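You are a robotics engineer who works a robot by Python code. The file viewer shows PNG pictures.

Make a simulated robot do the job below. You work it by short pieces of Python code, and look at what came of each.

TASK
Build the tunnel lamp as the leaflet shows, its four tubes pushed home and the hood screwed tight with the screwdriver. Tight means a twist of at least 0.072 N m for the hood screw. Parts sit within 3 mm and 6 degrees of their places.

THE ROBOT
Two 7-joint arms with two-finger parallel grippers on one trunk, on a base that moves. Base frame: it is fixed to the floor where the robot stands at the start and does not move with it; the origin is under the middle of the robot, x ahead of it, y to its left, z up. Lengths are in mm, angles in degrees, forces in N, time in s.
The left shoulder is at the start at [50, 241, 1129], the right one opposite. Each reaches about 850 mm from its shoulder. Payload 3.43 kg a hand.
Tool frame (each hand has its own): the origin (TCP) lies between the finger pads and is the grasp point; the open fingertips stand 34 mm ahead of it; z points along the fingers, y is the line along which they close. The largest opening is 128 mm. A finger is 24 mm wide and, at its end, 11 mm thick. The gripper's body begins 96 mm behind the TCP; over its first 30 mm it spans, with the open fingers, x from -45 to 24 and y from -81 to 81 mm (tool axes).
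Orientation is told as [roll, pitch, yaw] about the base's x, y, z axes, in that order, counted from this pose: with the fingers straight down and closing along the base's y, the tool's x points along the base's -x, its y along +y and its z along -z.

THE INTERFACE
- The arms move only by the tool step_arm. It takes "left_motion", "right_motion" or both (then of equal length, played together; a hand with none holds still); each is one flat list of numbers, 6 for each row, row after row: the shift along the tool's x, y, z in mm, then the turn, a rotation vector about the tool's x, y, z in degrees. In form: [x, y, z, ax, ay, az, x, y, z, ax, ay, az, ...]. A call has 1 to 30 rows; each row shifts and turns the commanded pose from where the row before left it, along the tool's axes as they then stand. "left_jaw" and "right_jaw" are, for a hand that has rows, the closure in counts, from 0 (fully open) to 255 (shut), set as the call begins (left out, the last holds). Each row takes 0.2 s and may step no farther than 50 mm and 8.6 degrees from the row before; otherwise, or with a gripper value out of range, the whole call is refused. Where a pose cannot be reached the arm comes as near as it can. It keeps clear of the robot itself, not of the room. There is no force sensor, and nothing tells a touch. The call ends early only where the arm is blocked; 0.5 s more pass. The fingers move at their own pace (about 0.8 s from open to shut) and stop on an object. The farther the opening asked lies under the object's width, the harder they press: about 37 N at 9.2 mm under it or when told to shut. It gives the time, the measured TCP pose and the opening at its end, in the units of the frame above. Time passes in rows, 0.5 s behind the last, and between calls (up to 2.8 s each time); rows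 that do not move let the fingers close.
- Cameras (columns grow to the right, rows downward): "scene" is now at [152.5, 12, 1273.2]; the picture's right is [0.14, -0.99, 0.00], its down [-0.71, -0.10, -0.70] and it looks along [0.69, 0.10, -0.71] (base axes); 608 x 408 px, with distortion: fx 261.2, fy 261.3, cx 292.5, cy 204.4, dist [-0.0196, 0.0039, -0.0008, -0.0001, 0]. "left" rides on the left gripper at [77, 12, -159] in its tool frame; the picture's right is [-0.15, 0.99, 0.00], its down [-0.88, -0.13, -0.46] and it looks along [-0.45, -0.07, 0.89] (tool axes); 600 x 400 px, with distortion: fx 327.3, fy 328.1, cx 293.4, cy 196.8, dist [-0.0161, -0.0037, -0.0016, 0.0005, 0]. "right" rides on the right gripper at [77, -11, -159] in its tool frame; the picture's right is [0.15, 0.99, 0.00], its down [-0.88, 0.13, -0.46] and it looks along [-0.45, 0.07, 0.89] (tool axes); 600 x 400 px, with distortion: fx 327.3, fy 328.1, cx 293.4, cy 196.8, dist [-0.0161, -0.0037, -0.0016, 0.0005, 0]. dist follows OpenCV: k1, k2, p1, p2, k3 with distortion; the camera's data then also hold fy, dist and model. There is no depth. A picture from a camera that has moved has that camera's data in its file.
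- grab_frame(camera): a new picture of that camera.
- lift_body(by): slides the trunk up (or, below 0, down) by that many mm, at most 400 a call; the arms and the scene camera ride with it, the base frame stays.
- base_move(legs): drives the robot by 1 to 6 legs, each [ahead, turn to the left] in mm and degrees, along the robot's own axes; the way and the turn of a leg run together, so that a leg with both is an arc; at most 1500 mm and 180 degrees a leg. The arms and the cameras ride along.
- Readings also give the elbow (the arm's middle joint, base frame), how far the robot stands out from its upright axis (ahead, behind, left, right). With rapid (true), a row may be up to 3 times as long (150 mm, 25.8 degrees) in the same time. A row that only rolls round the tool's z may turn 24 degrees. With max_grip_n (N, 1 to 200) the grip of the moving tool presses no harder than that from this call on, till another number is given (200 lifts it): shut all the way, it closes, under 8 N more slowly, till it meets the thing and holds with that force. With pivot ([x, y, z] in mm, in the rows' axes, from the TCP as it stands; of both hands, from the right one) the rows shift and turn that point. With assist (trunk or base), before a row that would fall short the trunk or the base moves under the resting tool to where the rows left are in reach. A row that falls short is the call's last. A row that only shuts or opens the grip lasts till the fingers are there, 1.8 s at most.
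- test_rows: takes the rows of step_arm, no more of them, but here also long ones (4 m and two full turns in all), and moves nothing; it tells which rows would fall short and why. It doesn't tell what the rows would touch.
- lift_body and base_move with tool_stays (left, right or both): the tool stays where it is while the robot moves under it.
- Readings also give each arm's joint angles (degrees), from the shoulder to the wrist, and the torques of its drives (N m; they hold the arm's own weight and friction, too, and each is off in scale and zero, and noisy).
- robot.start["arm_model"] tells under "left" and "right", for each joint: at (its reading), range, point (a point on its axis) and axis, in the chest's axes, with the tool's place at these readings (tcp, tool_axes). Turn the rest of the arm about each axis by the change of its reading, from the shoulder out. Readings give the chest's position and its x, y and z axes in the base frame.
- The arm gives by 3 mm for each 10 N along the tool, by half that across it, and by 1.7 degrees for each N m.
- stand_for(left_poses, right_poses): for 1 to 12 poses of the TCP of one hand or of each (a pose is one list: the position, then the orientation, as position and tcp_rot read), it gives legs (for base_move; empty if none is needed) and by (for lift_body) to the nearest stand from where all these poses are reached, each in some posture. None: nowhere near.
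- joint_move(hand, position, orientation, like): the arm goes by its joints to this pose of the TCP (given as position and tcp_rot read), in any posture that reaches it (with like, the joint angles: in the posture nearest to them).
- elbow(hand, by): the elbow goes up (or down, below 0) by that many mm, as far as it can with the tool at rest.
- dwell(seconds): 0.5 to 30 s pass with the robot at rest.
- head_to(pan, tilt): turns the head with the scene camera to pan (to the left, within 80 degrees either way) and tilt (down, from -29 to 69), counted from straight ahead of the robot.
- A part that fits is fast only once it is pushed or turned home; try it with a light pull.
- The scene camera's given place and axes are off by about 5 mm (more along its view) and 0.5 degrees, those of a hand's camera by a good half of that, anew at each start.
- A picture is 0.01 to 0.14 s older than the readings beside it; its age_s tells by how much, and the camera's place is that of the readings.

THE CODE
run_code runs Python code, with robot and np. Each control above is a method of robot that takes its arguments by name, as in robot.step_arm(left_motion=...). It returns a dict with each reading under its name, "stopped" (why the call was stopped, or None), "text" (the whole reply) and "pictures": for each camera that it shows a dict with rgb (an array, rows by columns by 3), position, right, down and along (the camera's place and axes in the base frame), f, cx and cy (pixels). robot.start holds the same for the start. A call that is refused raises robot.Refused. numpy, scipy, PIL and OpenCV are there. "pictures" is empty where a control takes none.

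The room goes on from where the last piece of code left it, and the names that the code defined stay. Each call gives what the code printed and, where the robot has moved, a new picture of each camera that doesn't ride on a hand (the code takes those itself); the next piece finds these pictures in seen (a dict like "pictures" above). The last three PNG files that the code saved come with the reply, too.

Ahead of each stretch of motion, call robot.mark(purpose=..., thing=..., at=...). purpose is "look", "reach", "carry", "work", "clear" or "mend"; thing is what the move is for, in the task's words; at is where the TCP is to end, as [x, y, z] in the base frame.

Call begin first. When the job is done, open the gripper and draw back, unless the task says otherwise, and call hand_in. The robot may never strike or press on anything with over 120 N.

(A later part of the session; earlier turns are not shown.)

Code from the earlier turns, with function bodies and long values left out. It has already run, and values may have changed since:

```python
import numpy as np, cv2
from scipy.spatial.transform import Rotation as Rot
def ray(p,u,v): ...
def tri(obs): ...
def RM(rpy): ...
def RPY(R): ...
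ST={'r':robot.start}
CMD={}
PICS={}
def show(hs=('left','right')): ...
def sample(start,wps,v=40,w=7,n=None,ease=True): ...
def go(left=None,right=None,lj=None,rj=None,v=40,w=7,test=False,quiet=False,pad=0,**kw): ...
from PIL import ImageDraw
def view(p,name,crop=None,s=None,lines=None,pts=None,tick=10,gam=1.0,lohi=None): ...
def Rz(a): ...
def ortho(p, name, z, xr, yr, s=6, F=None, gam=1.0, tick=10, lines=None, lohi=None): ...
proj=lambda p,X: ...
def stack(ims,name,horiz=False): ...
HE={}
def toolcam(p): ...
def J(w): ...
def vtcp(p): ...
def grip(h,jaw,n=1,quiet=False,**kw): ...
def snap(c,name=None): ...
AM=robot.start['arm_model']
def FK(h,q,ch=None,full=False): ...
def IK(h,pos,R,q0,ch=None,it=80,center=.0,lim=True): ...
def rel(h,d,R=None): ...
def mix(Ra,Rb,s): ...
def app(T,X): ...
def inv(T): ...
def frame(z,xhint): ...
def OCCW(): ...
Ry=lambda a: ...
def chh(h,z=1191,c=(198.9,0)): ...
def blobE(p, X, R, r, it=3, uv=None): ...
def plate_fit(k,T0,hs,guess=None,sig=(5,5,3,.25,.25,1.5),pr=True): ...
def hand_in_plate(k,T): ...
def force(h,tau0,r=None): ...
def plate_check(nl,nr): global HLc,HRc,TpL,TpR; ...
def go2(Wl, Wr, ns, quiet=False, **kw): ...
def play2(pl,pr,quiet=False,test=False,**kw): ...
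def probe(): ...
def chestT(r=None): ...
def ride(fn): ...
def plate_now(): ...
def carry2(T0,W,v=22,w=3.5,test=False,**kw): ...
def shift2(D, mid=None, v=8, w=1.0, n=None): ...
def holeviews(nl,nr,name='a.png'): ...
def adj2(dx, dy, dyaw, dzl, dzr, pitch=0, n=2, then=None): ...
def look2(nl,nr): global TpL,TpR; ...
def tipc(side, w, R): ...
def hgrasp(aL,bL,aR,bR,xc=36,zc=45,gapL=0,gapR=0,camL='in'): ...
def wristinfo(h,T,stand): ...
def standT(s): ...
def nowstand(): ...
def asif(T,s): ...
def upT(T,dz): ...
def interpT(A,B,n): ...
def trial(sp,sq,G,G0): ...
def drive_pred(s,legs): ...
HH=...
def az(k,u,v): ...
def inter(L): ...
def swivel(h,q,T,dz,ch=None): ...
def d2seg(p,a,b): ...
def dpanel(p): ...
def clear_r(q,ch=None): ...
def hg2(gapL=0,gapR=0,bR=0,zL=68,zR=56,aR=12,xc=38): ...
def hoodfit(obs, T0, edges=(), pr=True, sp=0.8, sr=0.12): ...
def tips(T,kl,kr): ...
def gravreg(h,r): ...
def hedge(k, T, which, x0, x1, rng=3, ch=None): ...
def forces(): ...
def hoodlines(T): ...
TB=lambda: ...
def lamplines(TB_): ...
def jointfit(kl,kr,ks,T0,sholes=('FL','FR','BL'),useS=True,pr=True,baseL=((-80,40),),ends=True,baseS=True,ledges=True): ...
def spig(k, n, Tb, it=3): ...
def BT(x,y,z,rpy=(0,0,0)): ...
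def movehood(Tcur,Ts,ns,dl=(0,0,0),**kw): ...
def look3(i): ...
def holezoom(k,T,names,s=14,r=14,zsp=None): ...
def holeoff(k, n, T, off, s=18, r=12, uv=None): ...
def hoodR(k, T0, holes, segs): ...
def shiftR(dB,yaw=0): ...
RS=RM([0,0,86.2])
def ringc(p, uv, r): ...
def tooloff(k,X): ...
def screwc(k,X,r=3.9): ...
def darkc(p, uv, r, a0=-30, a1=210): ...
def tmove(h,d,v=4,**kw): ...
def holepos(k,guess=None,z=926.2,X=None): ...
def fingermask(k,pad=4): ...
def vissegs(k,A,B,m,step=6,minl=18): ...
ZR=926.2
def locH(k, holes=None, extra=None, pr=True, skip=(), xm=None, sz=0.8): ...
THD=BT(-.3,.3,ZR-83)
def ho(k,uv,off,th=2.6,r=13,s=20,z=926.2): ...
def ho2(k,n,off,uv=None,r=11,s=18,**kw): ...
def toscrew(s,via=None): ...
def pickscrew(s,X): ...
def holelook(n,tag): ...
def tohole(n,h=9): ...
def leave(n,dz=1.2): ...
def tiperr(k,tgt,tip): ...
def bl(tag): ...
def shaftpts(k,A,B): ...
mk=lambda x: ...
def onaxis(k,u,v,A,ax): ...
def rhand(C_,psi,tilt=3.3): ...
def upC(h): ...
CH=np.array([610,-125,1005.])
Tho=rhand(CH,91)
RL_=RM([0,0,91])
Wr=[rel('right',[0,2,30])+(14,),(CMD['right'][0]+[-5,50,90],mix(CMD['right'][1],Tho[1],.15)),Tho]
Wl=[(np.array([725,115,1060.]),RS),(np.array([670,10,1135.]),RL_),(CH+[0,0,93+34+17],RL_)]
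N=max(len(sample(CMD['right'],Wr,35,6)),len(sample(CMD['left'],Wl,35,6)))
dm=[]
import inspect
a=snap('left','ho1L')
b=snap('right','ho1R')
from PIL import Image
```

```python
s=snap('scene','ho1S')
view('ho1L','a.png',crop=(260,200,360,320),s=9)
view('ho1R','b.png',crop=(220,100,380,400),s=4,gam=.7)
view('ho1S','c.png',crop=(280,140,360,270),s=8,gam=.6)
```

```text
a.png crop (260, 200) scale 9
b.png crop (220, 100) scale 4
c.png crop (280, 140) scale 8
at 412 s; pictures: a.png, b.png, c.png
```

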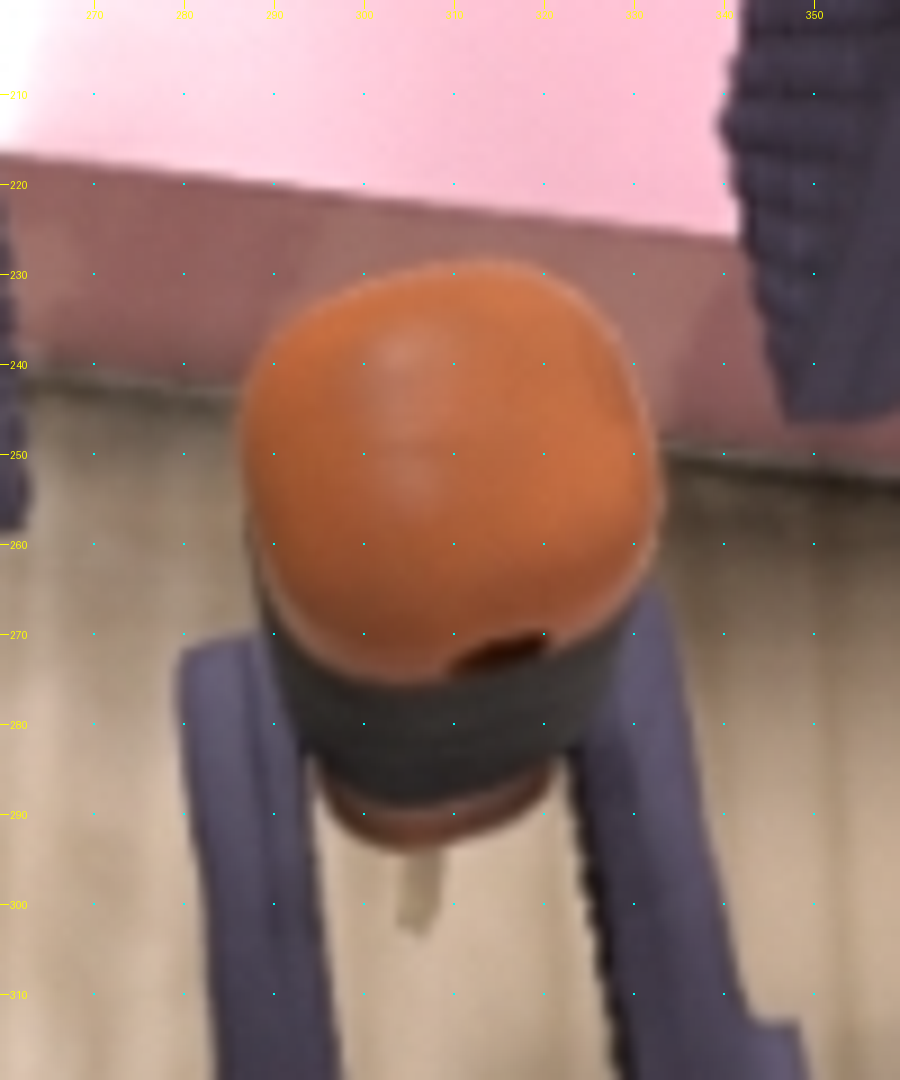

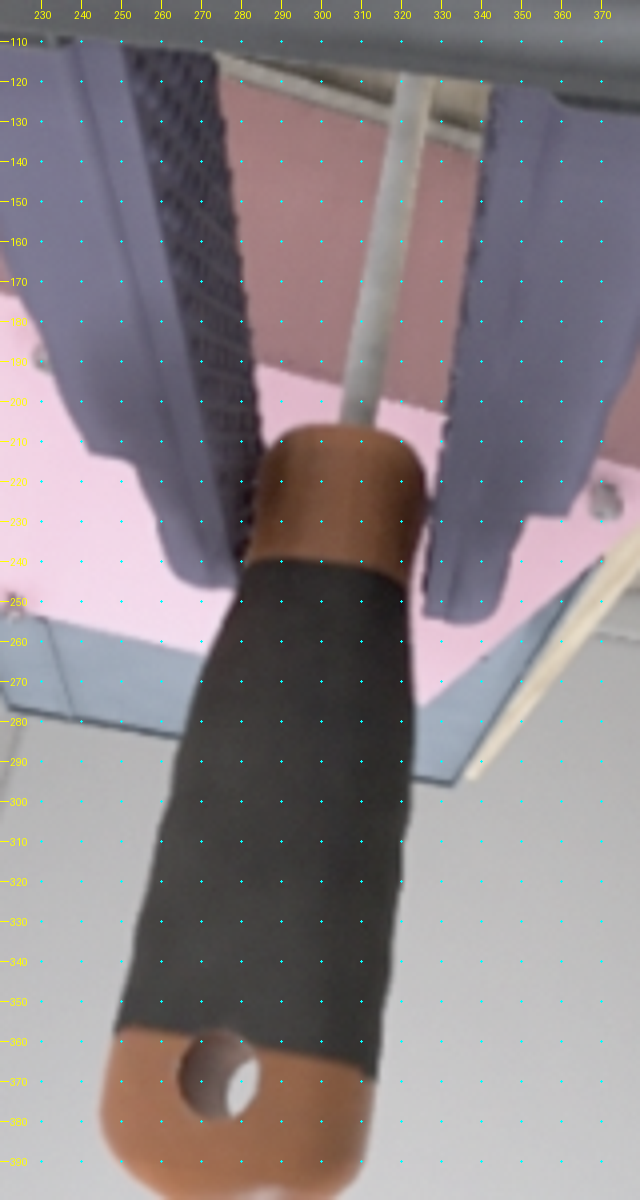

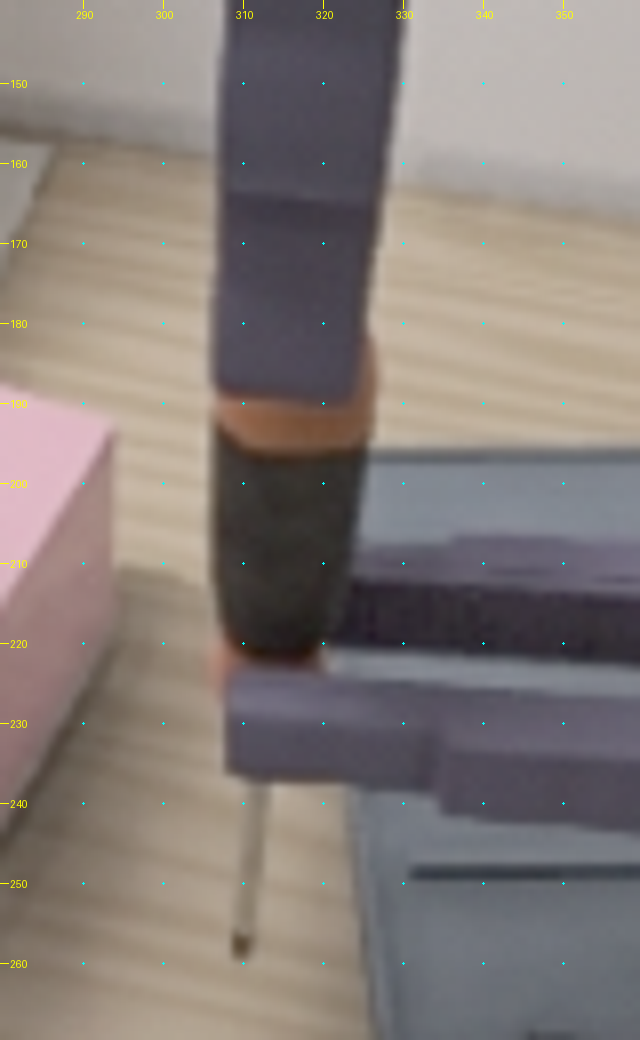

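```python
L,R_,S=PICS['ho1L'],PICS['ho1R'],PICS['ho1S']
tip,e=tri([(L,305.8,302.5),(S,309.6,259.3)]); print('tip',tip,e)
TL=vtcp(L); TR=vtcp(R_)
print('vtcp L',TL[0],RPY(TL[1]),'R',TR[0],RPY(TR[1]))
# model from right tool
C=app(TR,np.array([-1.5,0,24.5])); ax=TR[1]@np.array([-0.998,0,0.057]); print('collar',C,'axis',ax)
for s in (-92,-70,0,111): 
    X=C+ax*s; print(s,X.round(1),'L',proj(L,X).round(1),'R',proj(R_,X).round(1),'S',proj(S,X).round(1))
Lt=toolcam(L)
for (u,v,z) in ((309.3,251,1090),(305.8,302.5,895),(307.5,276,1003)):
    o,r=ray(L,u,v); X=o+r*(z-o[2])/r[2]; print(X.round(1),app(inv(TL),X).round(1))
Rt=toolcam(R_)
for (u,v) in ((322.3,120),(309.3,205),(305,222),(281,362),(277,380)):
    o,r=ray(Rt,u,v); X=o+r*(0-o[1])/r[1]; X2=o+r*(24.5-o[2])/r[2]; print((u,v),X.round(1),X2.round(1))
```

```text
tip [ 610.51 -126.28  890.06] [array([ 0. , -0.2]), array([0.1, 0.1])]
vtcp L [ 606.77 -124.82 1146.52] [-0.56  0.02 91.11] R [ 610.26 -152.38 1008.05] [  2.45  86.68 -86.6 ]
collar [ 609.86 -128.01 1005.14] axis [ 0. -0. -1.]
-92 [ 609.6 -127.9 1097.1] L [[306.9 247.3]] R [[276.1 401.6]] S [[318.  180.1]]
-70 [ 609.7 -128.  1075.1] L [[306.7 257.4]] R [[284.5 350.2]] S [[317.  191.4]]
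0 [ 609.9 -128.  1005.1] L [[306.2 280.9]] R [[305.2 224. ]] S [[314.1 222. ]]
111 [ 610.1 -128.1  894.2] L [[305.7 303.2]] R [[326.1  96.1]] S [[310.7 258.5]]
[ 611.3 -128.3 1090. ] [ 3.6 -3.9 56.6]
[ 610.3 -127.4  895. ] [  2.6  -1.  251.5]
[ 611.7 -123.1 1003. ] [ -1.7  -3.6 143.6]
(322.3, 120) [-87.8   0.   30.3] [-82.7  -0.4  24.5]
(309.3, 205) [-19.8   0.   35.3] [-14.4  -0.7  24.5]
(305, 222) [-0.7  0.  19.8] [-2.8  0.3 24.5]
(281, 362) [73.9  0.   9.4] [73.7  1.1 24.5]
(277, 380) [81.   0.   2.9] [81.8  1.6 24.5]
at 412 s; pictures: none, as the robot has not moved
```

```python
p,Q=CMD['left']
tgt=p+TL[1]@np.array([3.4,-3.4,87.0]); Q2=Q@Rot.from_rotvec([-0.6,-0.3,0],degrees=True).as_matrix()
print(tgt,RPY(Q2))
W=[(p+TL[1]@np.array([3.4,-3.4,20.0]),Q2,14),(tgt,Q2,22)]
go(left=W,test=True)
robot.mark(purpose='reach',thing='screwdriver',at=[float(x) for x in tgt])
go(left=W)
L=snap('left','ho2L'); R_=snap('right','ho2R'); S=snap('scene','ho2S')
stack([view(L,None,crop=(200,60,420,330),s=3.5,gam=.7),view(R_,None,crop=(200,130,400,400),s=3.5,gam=.7)],'a.png',True)
view(S,'c.png',crop=(270,140,360,270),s=7,gam=.6)
```

```text
[ 614.31 -128.34 1062.04] [ 0.6 -0.3 91. ]
7 every row is in reach
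left pos [ 612.5 -128.8 1061.3] rot [ 0.1 -0.3 91.1] w 50.5 | meas-cmd [-1.81 -0.46 -0.74] [ 0.01 -0.5   0.1 ] 
   q [106.3, 13.9, -91.7, 87.6, -74.3, 93.2, -16.2] tau [11.68, 1.81, 6.18, -1.46, -0.05, -0.04, 0.09]
t 413.5 stopped None chest [167.1, -153.6, 1191.2]
c.png crop (270, 140) scale 7
at 413 s; pictures: scene, a.png, c.png
```

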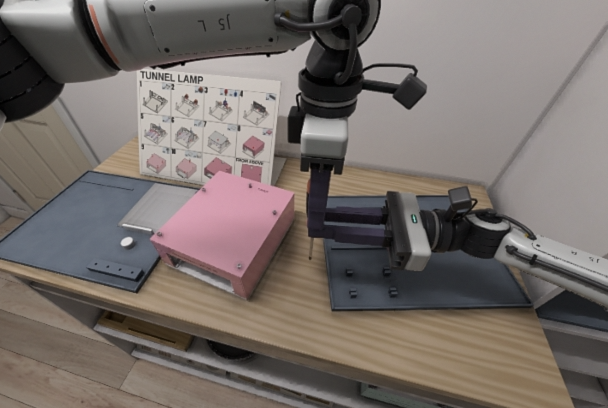

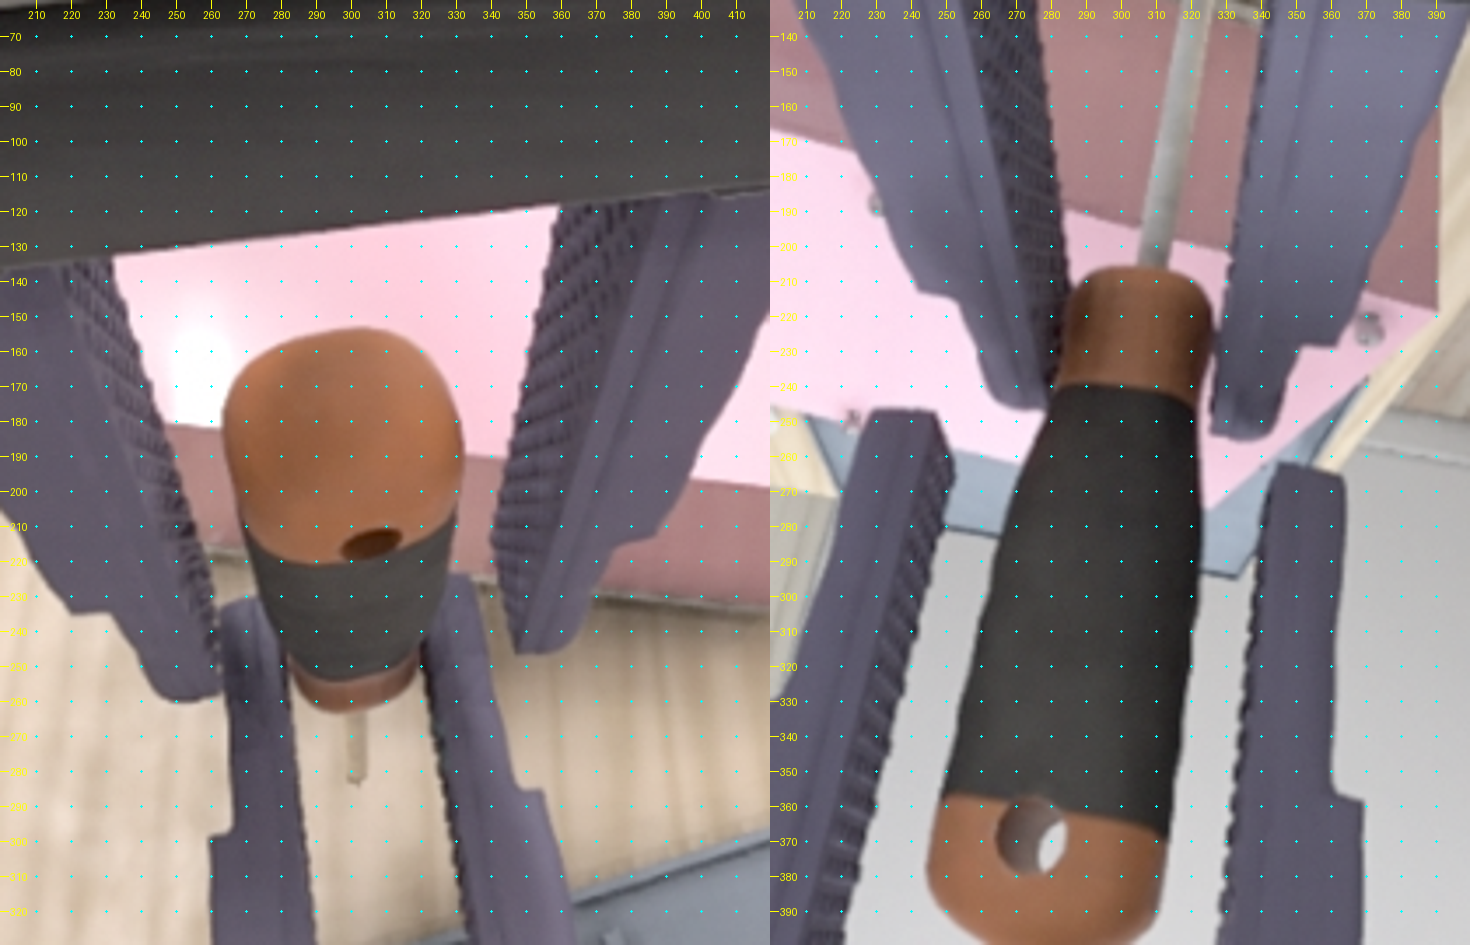

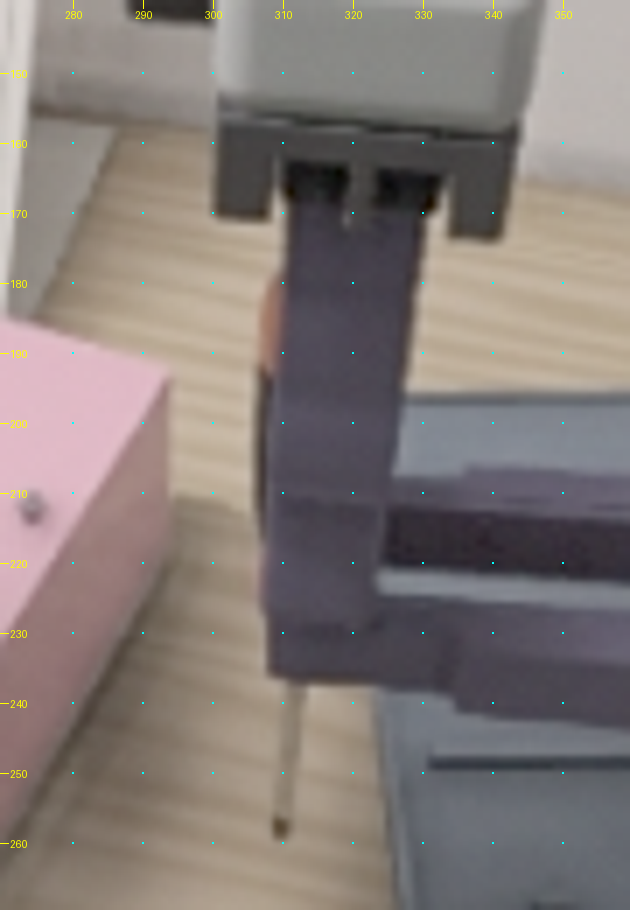

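```python
L,R_,S=PICS['ho2L'],PICS['ho2R'],PICS['ho2S']
TL=vtcp(L); TR=vtcp(R_); print('vtcp L',TL[0],RPY(TL[1]),'R',TR[0],RPY(TR[1]))
tip,e=tri([(L,301.8,282.5),(S,309.6,259.3)]); print('tip',tip,app(inv(TL),tip),e)
hole,e=tri([(L,305.7,215.2),(R_,274.5,368.5)]); print('hole',hole,app(inv(TL),hole),e)
Lt=toolcam(L)
for (u,v,z) in ((297.5,184,-28),(301.8,282.5,170),(305.7,215.2,-14),(300.5,245,58)):
    o,r=ray(Lt,u,v); X=o+r*(z-o[2])/r[2]; print(X.round(1))
# silhouette of handle top, ortho on z=-26
def orthoT(p,z,cx,cy,half,s):
    g=np.arange(-half,half,1/s); X,Y=np.meshgrid(g,g,indexing='ij')
    P=np.c_[X.ravel()+cx,Y.ravel()+cy,np.full(X.size,z)]
    uv=proj(p,P).astype(np.float32).reshape(len(g),len(g),2)
    im=cv2.remap(p['rgb'],uv[...,0],uv[...,1],cv2.INTER_CUBIC); im=Image.fromarray(im); d=ImageDraw.Draw(im)
    n=len(g); d.line([(n/2,0),(n/2,n)],fill=(0,255,255)); d.line([(0,n/2),(n,n/2)],fill=(0,255,255)); return im
orthoT(Lt,-26,0,0,35,12).save('a.png')
```

```text
vtcp L [ 612.62 -130.   1061.1 ] [ 0.12 -0.3  91.09] R [ 610.26 -152.5  1008.01] [  2.91  86.66 -86.13]
tip [ 610.25 -126.14  890.59] [ -3.03   1.96 170.53] [array([ 0. , -0.1]), array([0.1, 0. ])]
hole [ 612.54 -143.29 1084.51] [ 13.17   0.38 -23.48] [array([-1.4,  0.1]), array([-1.4, -0.2])]
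[ -1.    1.5 -28. ]
[ -2.8   2.  170. ]
[  8.9  -0.9 -14. ]
[-2.1  1.5 58. ]
at 413 s; pictures: a.png
```

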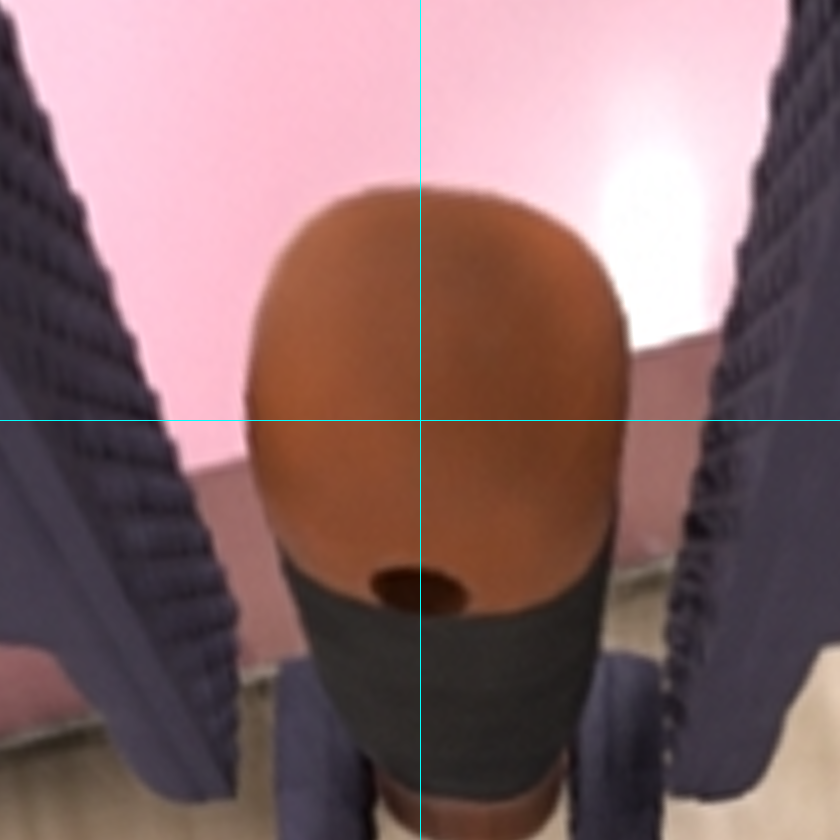

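```python
p,Q=CMD['left']
Q2=Q@Rot.from_rotvec([-0.1,-0.55,0],degrees=True).as_matrix()@Rz(-7)
tgt=p+Q@np.array([-1.8,1.8,0.])
go(left=[(tgt,Q2)],v=3,w=3.5,lj=J(42))
L=snap('left','ho3L'); S=snap('scene','ho3S'); R_=snap('right','ho3R')
Lt=toolcam(L)
stack([orthoT(Lt,-26,0,0,30,12),orthoT(Lt,170,0,0,30,12)],'a.png',True)
TL=vtcp(L); print(TL[0],RPY(TL[1]))
```

```text
left pos [ 612.5 -127.9 1060.2] rot [ 0.2 -1.1 98.2] w 44.5 | meas-cmd [ 0.02 -1.33 -1.87] [ 0.22 -0.36  0.2 ] 
   q [106.7, 13.4, -92.3, 87.2, -73.8, 93.5, -9.3] tau [11.72, 1.42, 6.51, -2.2, -0.02, 0.05, 0.0]
t 415.4 stopped None chest [167.0, -153.7, 1191.2]
[ 611.95 -129.64 1060.95] [ 0.18 -1.14 98.09]
at 415 s; pictures: scene, a.png
```

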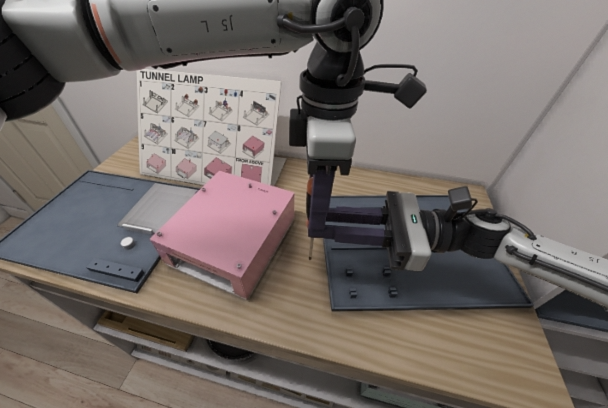

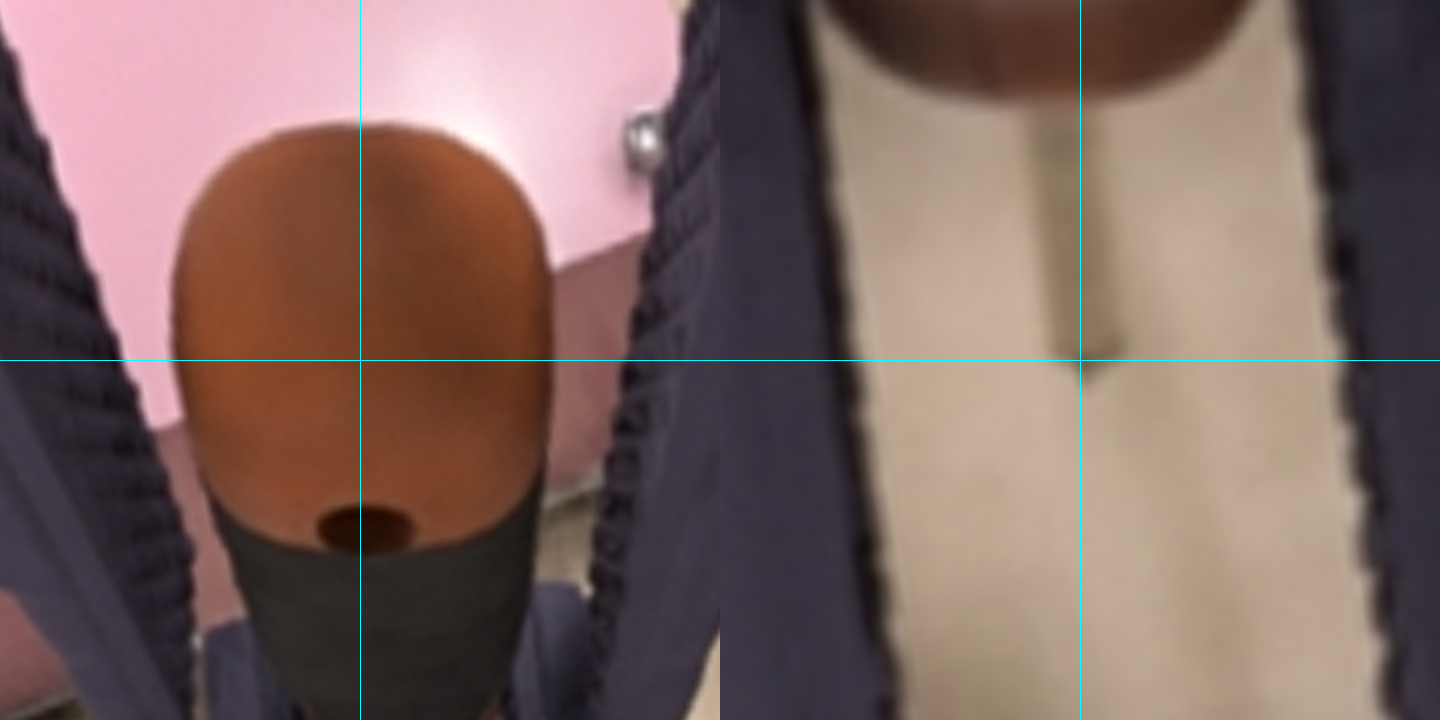

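```python
grip('left',255,max_grip_n=25)
show()
L=snap('left','ho4L'); Lt=toolcam(L)
stack([orthoT(Lt,-26,0,0,30,12),orthoT(Lt,170,0,0,30,12)],'a.png',True)
T7=[robot.grab_frame(camera='left') for i in range(6)]
print([t.get('left_joint torques') for t in T7]); print(T7[0].keys())
```

```text
left width 31.7 None t 416.4
left pos [ 612.3 -128.  1060.1] rot [ 0.3 -1.1 98.2] w 31.7 | meas-cmd [-0.18 -1.43 -1.97] [ 0.21 -0.26  0.2 ] 
   q [106.7, 13.4, -92.3, 87.2, -73.8, 93.5, -9.3] tau [11.77, 1.28, 6.52, -2.13, -0.15, -0.04, 0.09]
right pos [ 611.2 -152.8 1006.6] rot [  0.5  86.6 -88.7] w 26.3 | meas-cmd [ 0.77 -3.43 -1.31] [-0.1  -0.03 -0.2 ] 
   q [60.7, 48.6, -82.3, 98.9, -12.7, 38.9, -103.8] tau [12.63, 2.26, 6.88, 3.89, 0.71, 0.63, -0.08]
t 416.4 stopped None chest [167.0, -153.7, 1191.2]
[None, None, None, None, None, None]
dict_keys(['stopped', 'text', 'taken', 'pictures'])
at 416 s; pictures: scene, a.png
```

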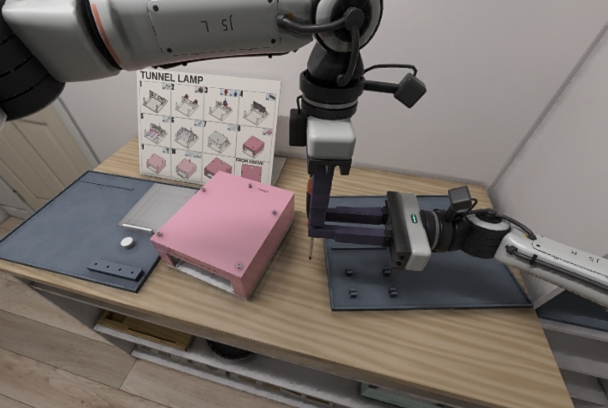

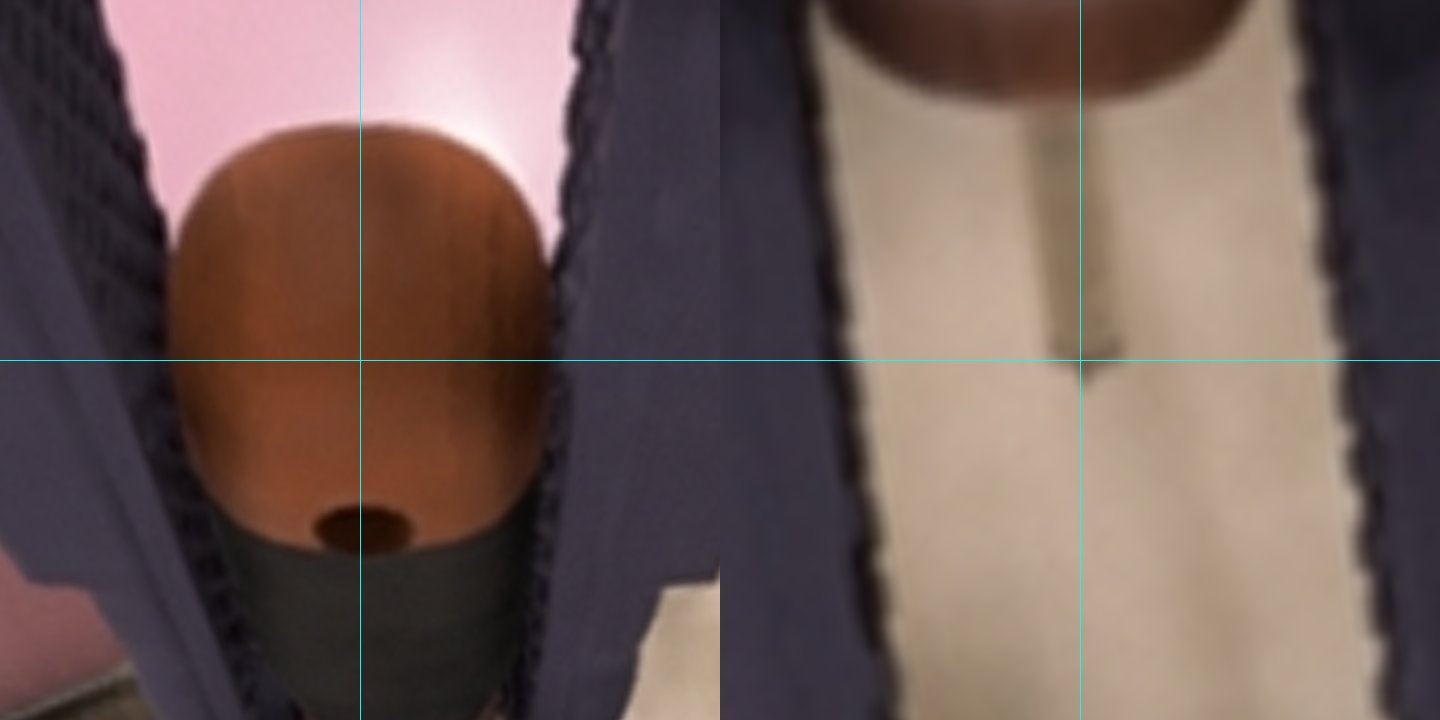

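```python
HOL=CMD['left']; HOR=CMD['right']; HOLV=vtcp(PICS['ho4L']); HORV=vtcp(PICS['ho3R'])
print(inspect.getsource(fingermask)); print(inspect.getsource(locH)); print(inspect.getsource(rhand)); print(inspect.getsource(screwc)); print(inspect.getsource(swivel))
print(HH, THD, ZR)
SW={k:app(THD,np.array([v[0],v[1],0.])) for k,v in HH.items()}; print(SW)
for k in ('FR','BR','BL','FL'):
    for yaw in (240,100,-40):
        q=np.array(ST['r']['left_joint angles']); q[6]+=yaw-98
        q,err,mg=IK('left',np.r_[SW[k][:2],1106],RM([0,0,yaw]),q); print(k,yaw,q.round(),round(err,1),round(mg))
```

```text
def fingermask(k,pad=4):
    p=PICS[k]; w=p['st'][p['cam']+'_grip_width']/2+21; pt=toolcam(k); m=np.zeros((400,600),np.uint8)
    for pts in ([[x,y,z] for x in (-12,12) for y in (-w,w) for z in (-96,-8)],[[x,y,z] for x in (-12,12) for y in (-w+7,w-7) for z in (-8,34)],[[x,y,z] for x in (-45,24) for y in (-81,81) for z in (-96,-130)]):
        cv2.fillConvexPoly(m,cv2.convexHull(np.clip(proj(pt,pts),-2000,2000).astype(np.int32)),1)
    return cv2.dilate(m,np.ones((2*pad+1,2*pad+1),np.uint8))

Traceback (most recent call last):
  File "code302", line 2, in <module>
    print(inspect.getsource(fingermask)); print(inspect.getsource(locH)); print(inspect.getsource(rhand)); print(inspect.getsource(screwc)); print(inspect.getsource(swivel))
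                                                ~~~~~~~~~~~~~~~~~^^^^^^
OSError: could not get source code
at 416 s; pictures: none, as the robot has not moved
```

```python
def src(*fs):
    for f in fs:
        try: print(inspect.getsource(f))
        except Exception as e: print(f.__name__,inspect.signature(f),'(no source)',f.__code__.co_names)
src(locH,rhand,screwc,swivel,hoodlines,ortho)
print(HH, THD, ZR)
```

```text
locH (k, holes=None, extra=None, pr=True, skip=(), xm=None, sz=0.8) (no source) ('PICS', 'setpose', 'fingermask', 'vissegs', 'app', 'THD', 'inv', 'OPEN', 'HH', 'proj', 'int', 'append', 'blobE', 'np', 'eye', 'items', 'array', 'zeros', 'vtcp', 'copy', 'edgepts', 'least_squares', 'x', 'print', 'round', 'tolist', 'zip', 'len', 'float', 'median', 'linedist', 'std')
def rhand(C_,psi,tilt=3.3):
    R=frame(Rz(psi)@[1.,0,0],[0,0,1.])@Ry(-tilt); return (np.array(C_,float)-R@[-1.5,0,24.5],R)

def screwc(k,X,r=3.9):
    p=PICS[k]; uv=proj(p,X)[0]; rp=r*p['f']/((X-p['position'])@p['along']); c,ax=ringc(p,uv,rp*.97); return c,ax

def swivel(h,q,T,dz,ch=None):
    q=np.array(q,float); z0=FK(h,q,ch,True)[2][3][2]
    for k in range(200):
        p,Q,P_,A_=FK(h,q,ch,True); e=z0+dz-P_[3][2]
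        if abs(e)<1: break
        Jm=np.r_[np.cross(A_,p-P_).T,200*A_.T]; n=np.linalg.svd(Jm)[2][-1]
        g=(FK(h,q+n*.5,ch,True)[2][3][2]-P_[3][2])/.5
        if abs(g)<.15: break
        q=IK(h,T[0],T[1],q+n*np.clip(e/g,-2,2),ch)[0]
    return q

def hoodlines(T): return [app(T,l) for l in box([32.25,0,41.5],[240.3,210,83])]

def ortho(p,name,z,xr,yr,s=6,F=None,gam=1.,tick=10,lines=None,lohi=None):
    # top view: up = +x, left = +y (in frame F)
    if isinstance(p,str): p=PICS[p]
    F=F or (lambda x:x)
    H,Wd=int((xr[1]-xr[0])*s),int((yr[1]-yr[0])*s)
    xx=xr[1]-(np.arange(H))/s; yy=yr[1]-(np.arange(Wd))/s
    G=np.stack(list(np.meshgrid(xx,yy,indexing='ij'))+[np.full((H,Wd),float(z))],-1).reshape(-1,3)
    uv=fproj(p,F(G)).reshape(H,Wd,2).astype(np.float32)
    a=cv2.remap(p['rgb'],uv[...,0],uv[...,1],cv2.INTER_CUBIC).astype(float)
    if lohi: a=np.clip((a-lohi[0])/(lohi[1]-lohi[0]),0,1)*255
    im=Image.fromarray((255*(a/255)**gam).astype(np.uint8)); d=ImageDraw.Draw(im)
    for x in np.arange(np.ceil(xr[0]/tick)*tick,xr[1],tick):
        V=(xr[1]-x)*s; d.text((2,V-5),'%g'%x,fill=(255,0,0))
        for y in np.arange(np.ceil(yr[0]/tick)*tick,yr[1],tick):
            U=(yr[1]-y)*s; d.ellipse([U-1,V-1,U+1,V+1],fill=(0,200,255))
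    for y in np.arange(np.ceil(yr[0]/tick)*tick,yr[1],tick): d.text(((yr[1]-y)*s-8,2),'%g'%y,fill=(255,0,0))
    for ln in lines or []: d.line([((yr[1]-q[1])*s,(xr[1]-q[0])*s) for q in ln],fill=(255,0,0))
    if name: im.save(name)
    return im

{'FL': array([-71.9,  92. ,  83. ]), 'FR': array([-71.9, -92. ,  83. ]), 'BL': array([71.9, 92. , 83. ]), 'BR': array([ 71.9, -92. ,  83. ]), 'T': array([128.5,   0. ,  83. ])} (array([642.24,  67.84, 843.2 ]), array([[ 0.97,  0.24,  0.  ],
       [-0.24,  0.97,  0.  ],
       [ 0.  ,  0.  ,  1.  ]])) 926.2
at 416 s; pictures: none, as the robot has not moved
```

```python
SW={k:app(THD,v) for k,v in HH.items()}; print({k:v.round(1) for k,v in SW.items()})
for k in ('FR','BR','BL','FL'):
    for yaw in (240,100,-40):
        q=np.array(ST['r']['left_joint angles']); q[6]+=yaw-98
        q,err,mg=IK('left',np.r_[SW[k][:2],1106],RM([0,0,yaw]),q); print(k,yaw,q.round(),round(err,1),round(mg))
print(AM['left']['range'])
def fakepic(cam,T,w=128):
    p=dict(PICS['ho3R' if cam=='right' else 'ho4L']); t,R=HE[cam]; p['position']=T[0]+T[1]@t; p['right'],p['down'],p['along']=(T[1]@R).T
    p['st']=dict(p['st']); p['st'][cam+'_grip_width']=w; return p
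ims=[]
for pos,psi,tilt in (([612,-160,950],91,3.3),([612,-160,935],85,3.3),([600,-150,945],80,0),([620,-140,940],85,-8)):
    R=frame(Rz(psi)@[1.,0,0],[0,0,1.])@Ry(-tilt); T=(np.array(pos,float),R); PICS['fk']=p=fakepic('right',T)
    m=fingermask('fk',0); p['rgb']=np.repeat(((1-m)*200+30)[...,None],3,2).astype(np.uint8)
    ims.append(view(p,None,s=1.2,lines=hoodlines(THD)+[np.array([SW[k],SW[k]+[0,0,40]]) for k in SW]))
    q,err,mg=IK('right',T[0],T[1],ST['r']['right_joint angles']); print(pos,p['position'].round(),q.round(),round(err,1),round(mg),clear_r(q),'wrist',(T[0]-236*T[1][:,2]).round(),'elbow',FK('right',q,None,True)[2][3].round())
stack([ (stack(ims[:2],'t.png',True),Image.open('t.png').copy())[1],(stack(ims[2:],'t.png',True),Image.open('t.png').copy())[1]],'a.png')
```

```text
{'FL': array([594.4, 174.4, 926.2]), 'FR': array([550.4,  -4.3, 926.2]), 'BL': array([734.1, 140. , 926.2]), 'BR': array([690.1, -38.7, 926.2]), 'T': array([767. ,  37.1, 926.2])}
FR 240 [112.  39. -88. 110. -68.  99. 132.] 0.0 16
FR 100 [112.  39. -88. 110. -68.  99.  -8.] 0.0 16
FR -40 [ 112.   39.  -88.  110.  -68.   99. -148.] 0.0 16
BR 240 [109.  20. -92.  72. -75. 100. 112.] 0.0 15
BR 100 [109.  20. -92.  72. -75. 100. -28.] 0.0 15
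BR -40 [ 109.   20.  -92.   72.  -75.  100. -168.] 0.0 4
BL 240 [108.  34. -94.  61. -80. 103.  86.] 0.0 12
BL 100 [108.  34. -94.  61. -80. 103. -54.] 0.0 12
BL -40 [ 111.   39.  -96.   77.  -81.   99. -171.] 55.9 1
FL 240 [112.  60. -91. 101. -75. 106. 101.] 0.0 9
FL 100 [112.  60. -91. 101. -75. 106. -39.] 0.0 9
FL -40 [ 117.   60.  -97.  107.  -76.  102. -167.] 33.3 5
[[-66.0, 170.0], [-23.0, 147.0], [-147.0, 147.0], [2.0, 144.0], [-164.0, 164.0], [-115.0, 115.0], [-172.0, 172.0]]
[612, -160, 950] [ 603. -312. 1034.] [  54.   46.  -82.   91.  -12.   44. -111.] 0.0 53 (124, 167, 266) wrist [ 616. -396.  964.] elbow [ 415. -598. 1059.]
[612, -160, 935] [ 587. -310. 1019.] [  49.   47.  -80.   95.  -11.   36. -115.] 0.0 49 (137, 171, 270) wrist [ 591. -395.  949.] elbow [ 399. -604. 1047.]
[600, -150, 945] [ 562. -302. 1020.] [  42.   48.  -74.  101.   -8.   29. -121.] 0.0 43 (161, 192, 283) wrist [ 559. -382.  945.] elbow [ 379. -608. 1030.]
[620, -140, 940] [ 594. -303.  993.] [  41.   39.  -73.   86.   -5.   45. -124.] 0.0 48 (153, 192, 275) wrist [ 600. -373.  907.] elbow [ 397. -572. 1006.]
at 416 s; pictures: t.png, a.png
```

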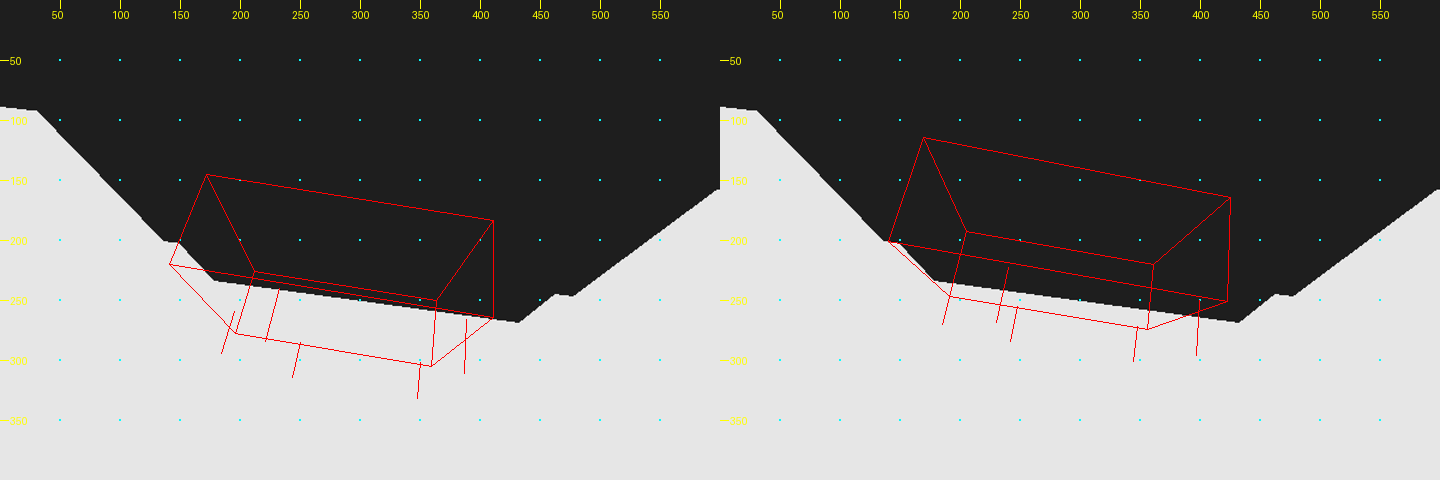

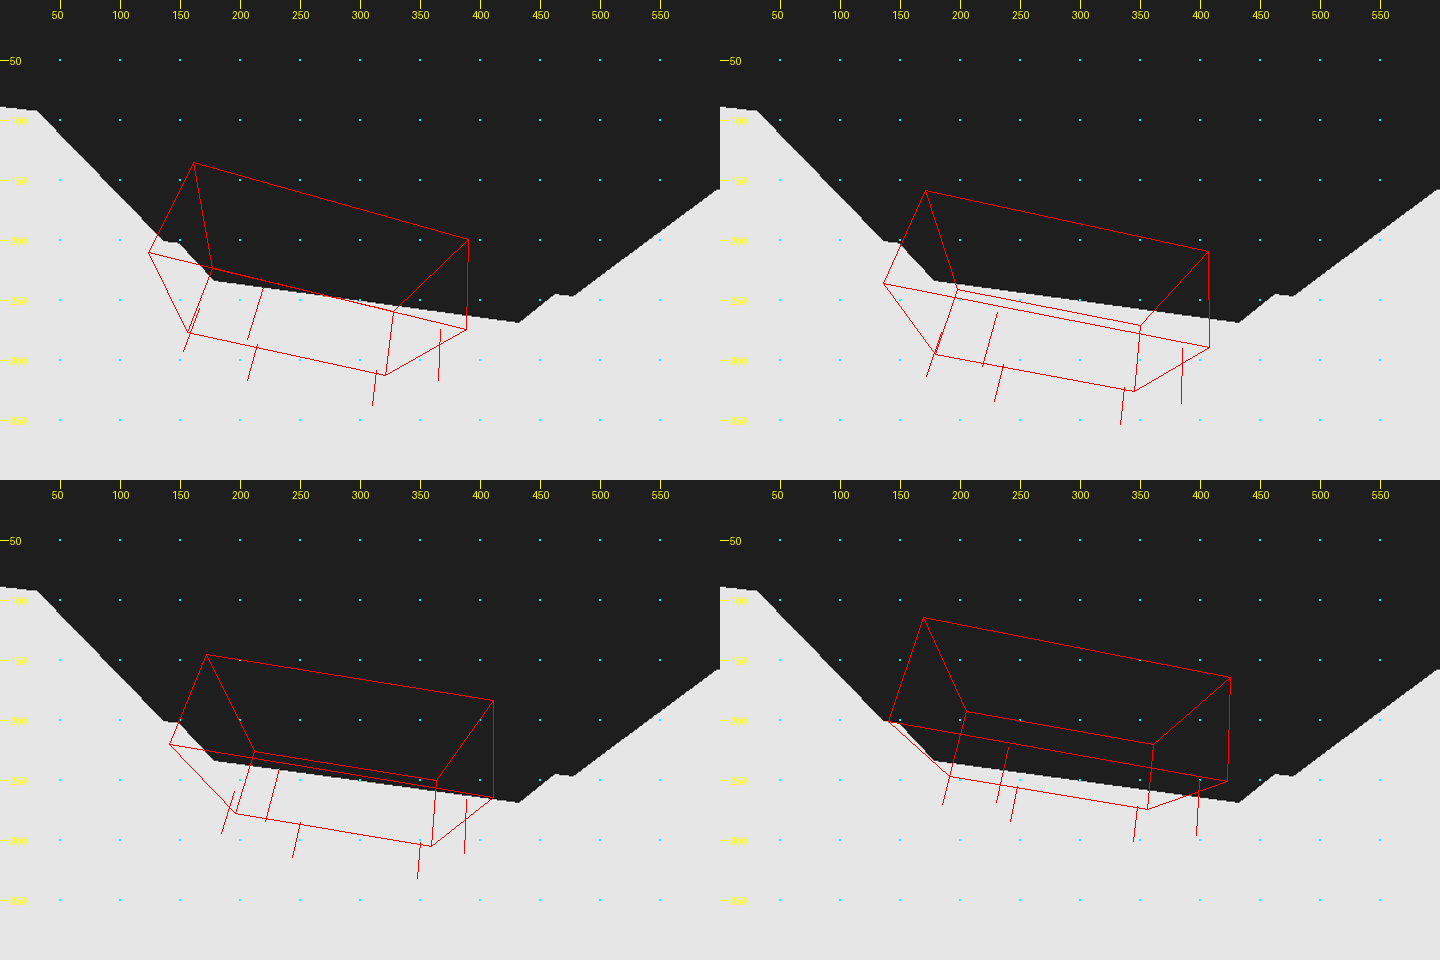

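```python
TIP=np.array([0.3,0.3,170.])
robot.mark(purpose='clear',thing='screwdriver',at=[611,-152,935])
grip('right',J(70))
L=snap('left','ho5L'); Lt=toolcam(L)
stack([orthoT(Lt,-26,0,0,30,12),orthoT(Lt,170,0,0,30,12)],'a.png',True)
p,Q=CMD['left']; pr,Qr=CMD['right']
S_={k:SW[k]+[0.3,-0.8,0] for k in ('FR','FL','BL','BR')}
hov=np.r_[S_['FR'][:2],934.8+170+13]
Wl=[(p+[-4,22,45],[0,0,115]),(np.r_[585,-70,1128],[0,0,160]),(hov+[3,-6,8],[0,0,235]),(hov,[0,0,266])]
RW=frame(Rz(87)@[1.,0,0],[0,0,1.])@Ry(-3.3)
Wr=[(pr+[0,-4,-20],Qr),(np.array([612,-150,935.]),RW)]
go(left=Wl,right=Wr,v=25,w=8,test=True)
```

```text
right width 69.7 None t 417.4
23 every row is in reach
at 417 s; pictures: scene, a.png
```

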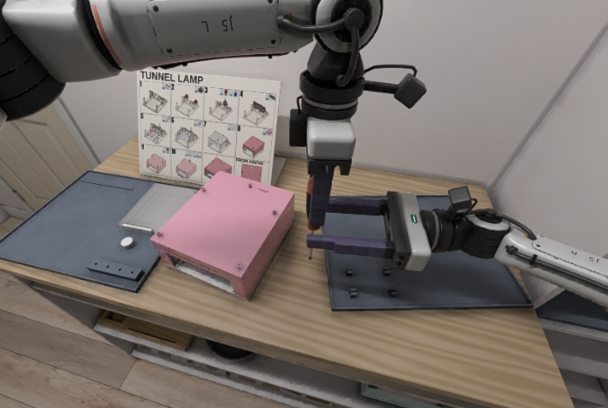

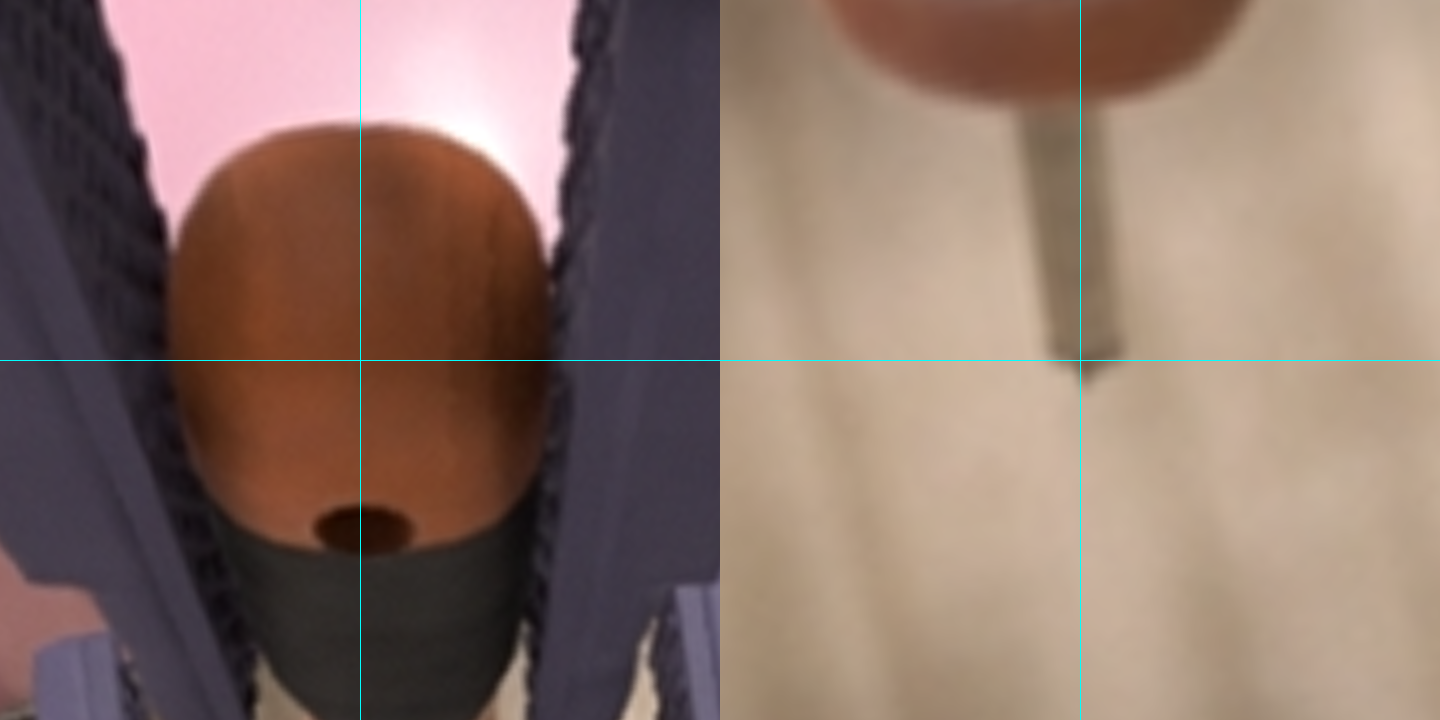

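```python
robot.mark(purpose='carry',thing='screwdriver to the hood screw',at=[float(x) for x in hov])
go(left=Wl,right=Wr,v=25,w=8,rj=J(110))
def look(n): 
    return snap('left',n+'L'),snap('right',n+'R'),snap('scene',n+'S')
L,R_,S=look('d1')
stack([view(L,None,s=1.5),view(R_,None,s=1.5)],'a.png')
def zoom(n,X,name='b.png',h=18,gam=1.):
    ims=[]
    for c in 'LRS':
        p=PICS[n+c]; u,v=proj(p,X)[0]; u=int(round(u)); v=int(round(v))
        ims.append(view(p,None,crop=(u-h,v-h,u+h,v+h),s=250/h,tick=5,gam=gam))
    stack(ims,name,True)
zoom('d1',S_['FR']+[0,0,12])
```

```text
left pos [ 551.4   -6.4 1116.2] rot [  0.2  -0.1 -93.7] w 31.7 | meas-cmd [ 0.66 -1.29 -1.6 ] [-0.11 -0.19  0.3 ] 
   q [133.2, 35.6, -111.2, 109.7, -55.9, 84.9, 151.1] tau [9.69, -0.38, 5.34, -3.94, -0.05, -0.05, 0.08]
right pos [ 611.8 -149.7  934.1] rot [  1.7  86.4 -91.4] w 109.6 | meas-cmd [-0.2  0.3 -0.9] [-0.3  -0.09 -0.1 ] 
   q [49.7, 45.5, -79.7, 93.6, -12.9, 37.4, -113.3] tau [12.44, 2.0, 6.05, 4.18, 0.6, 0.57, -0.05]
t 422.5 stopped None chest [167.1, -153.7, 1191.7]
at 422 s; pictures: scene, a.png, b.png
```

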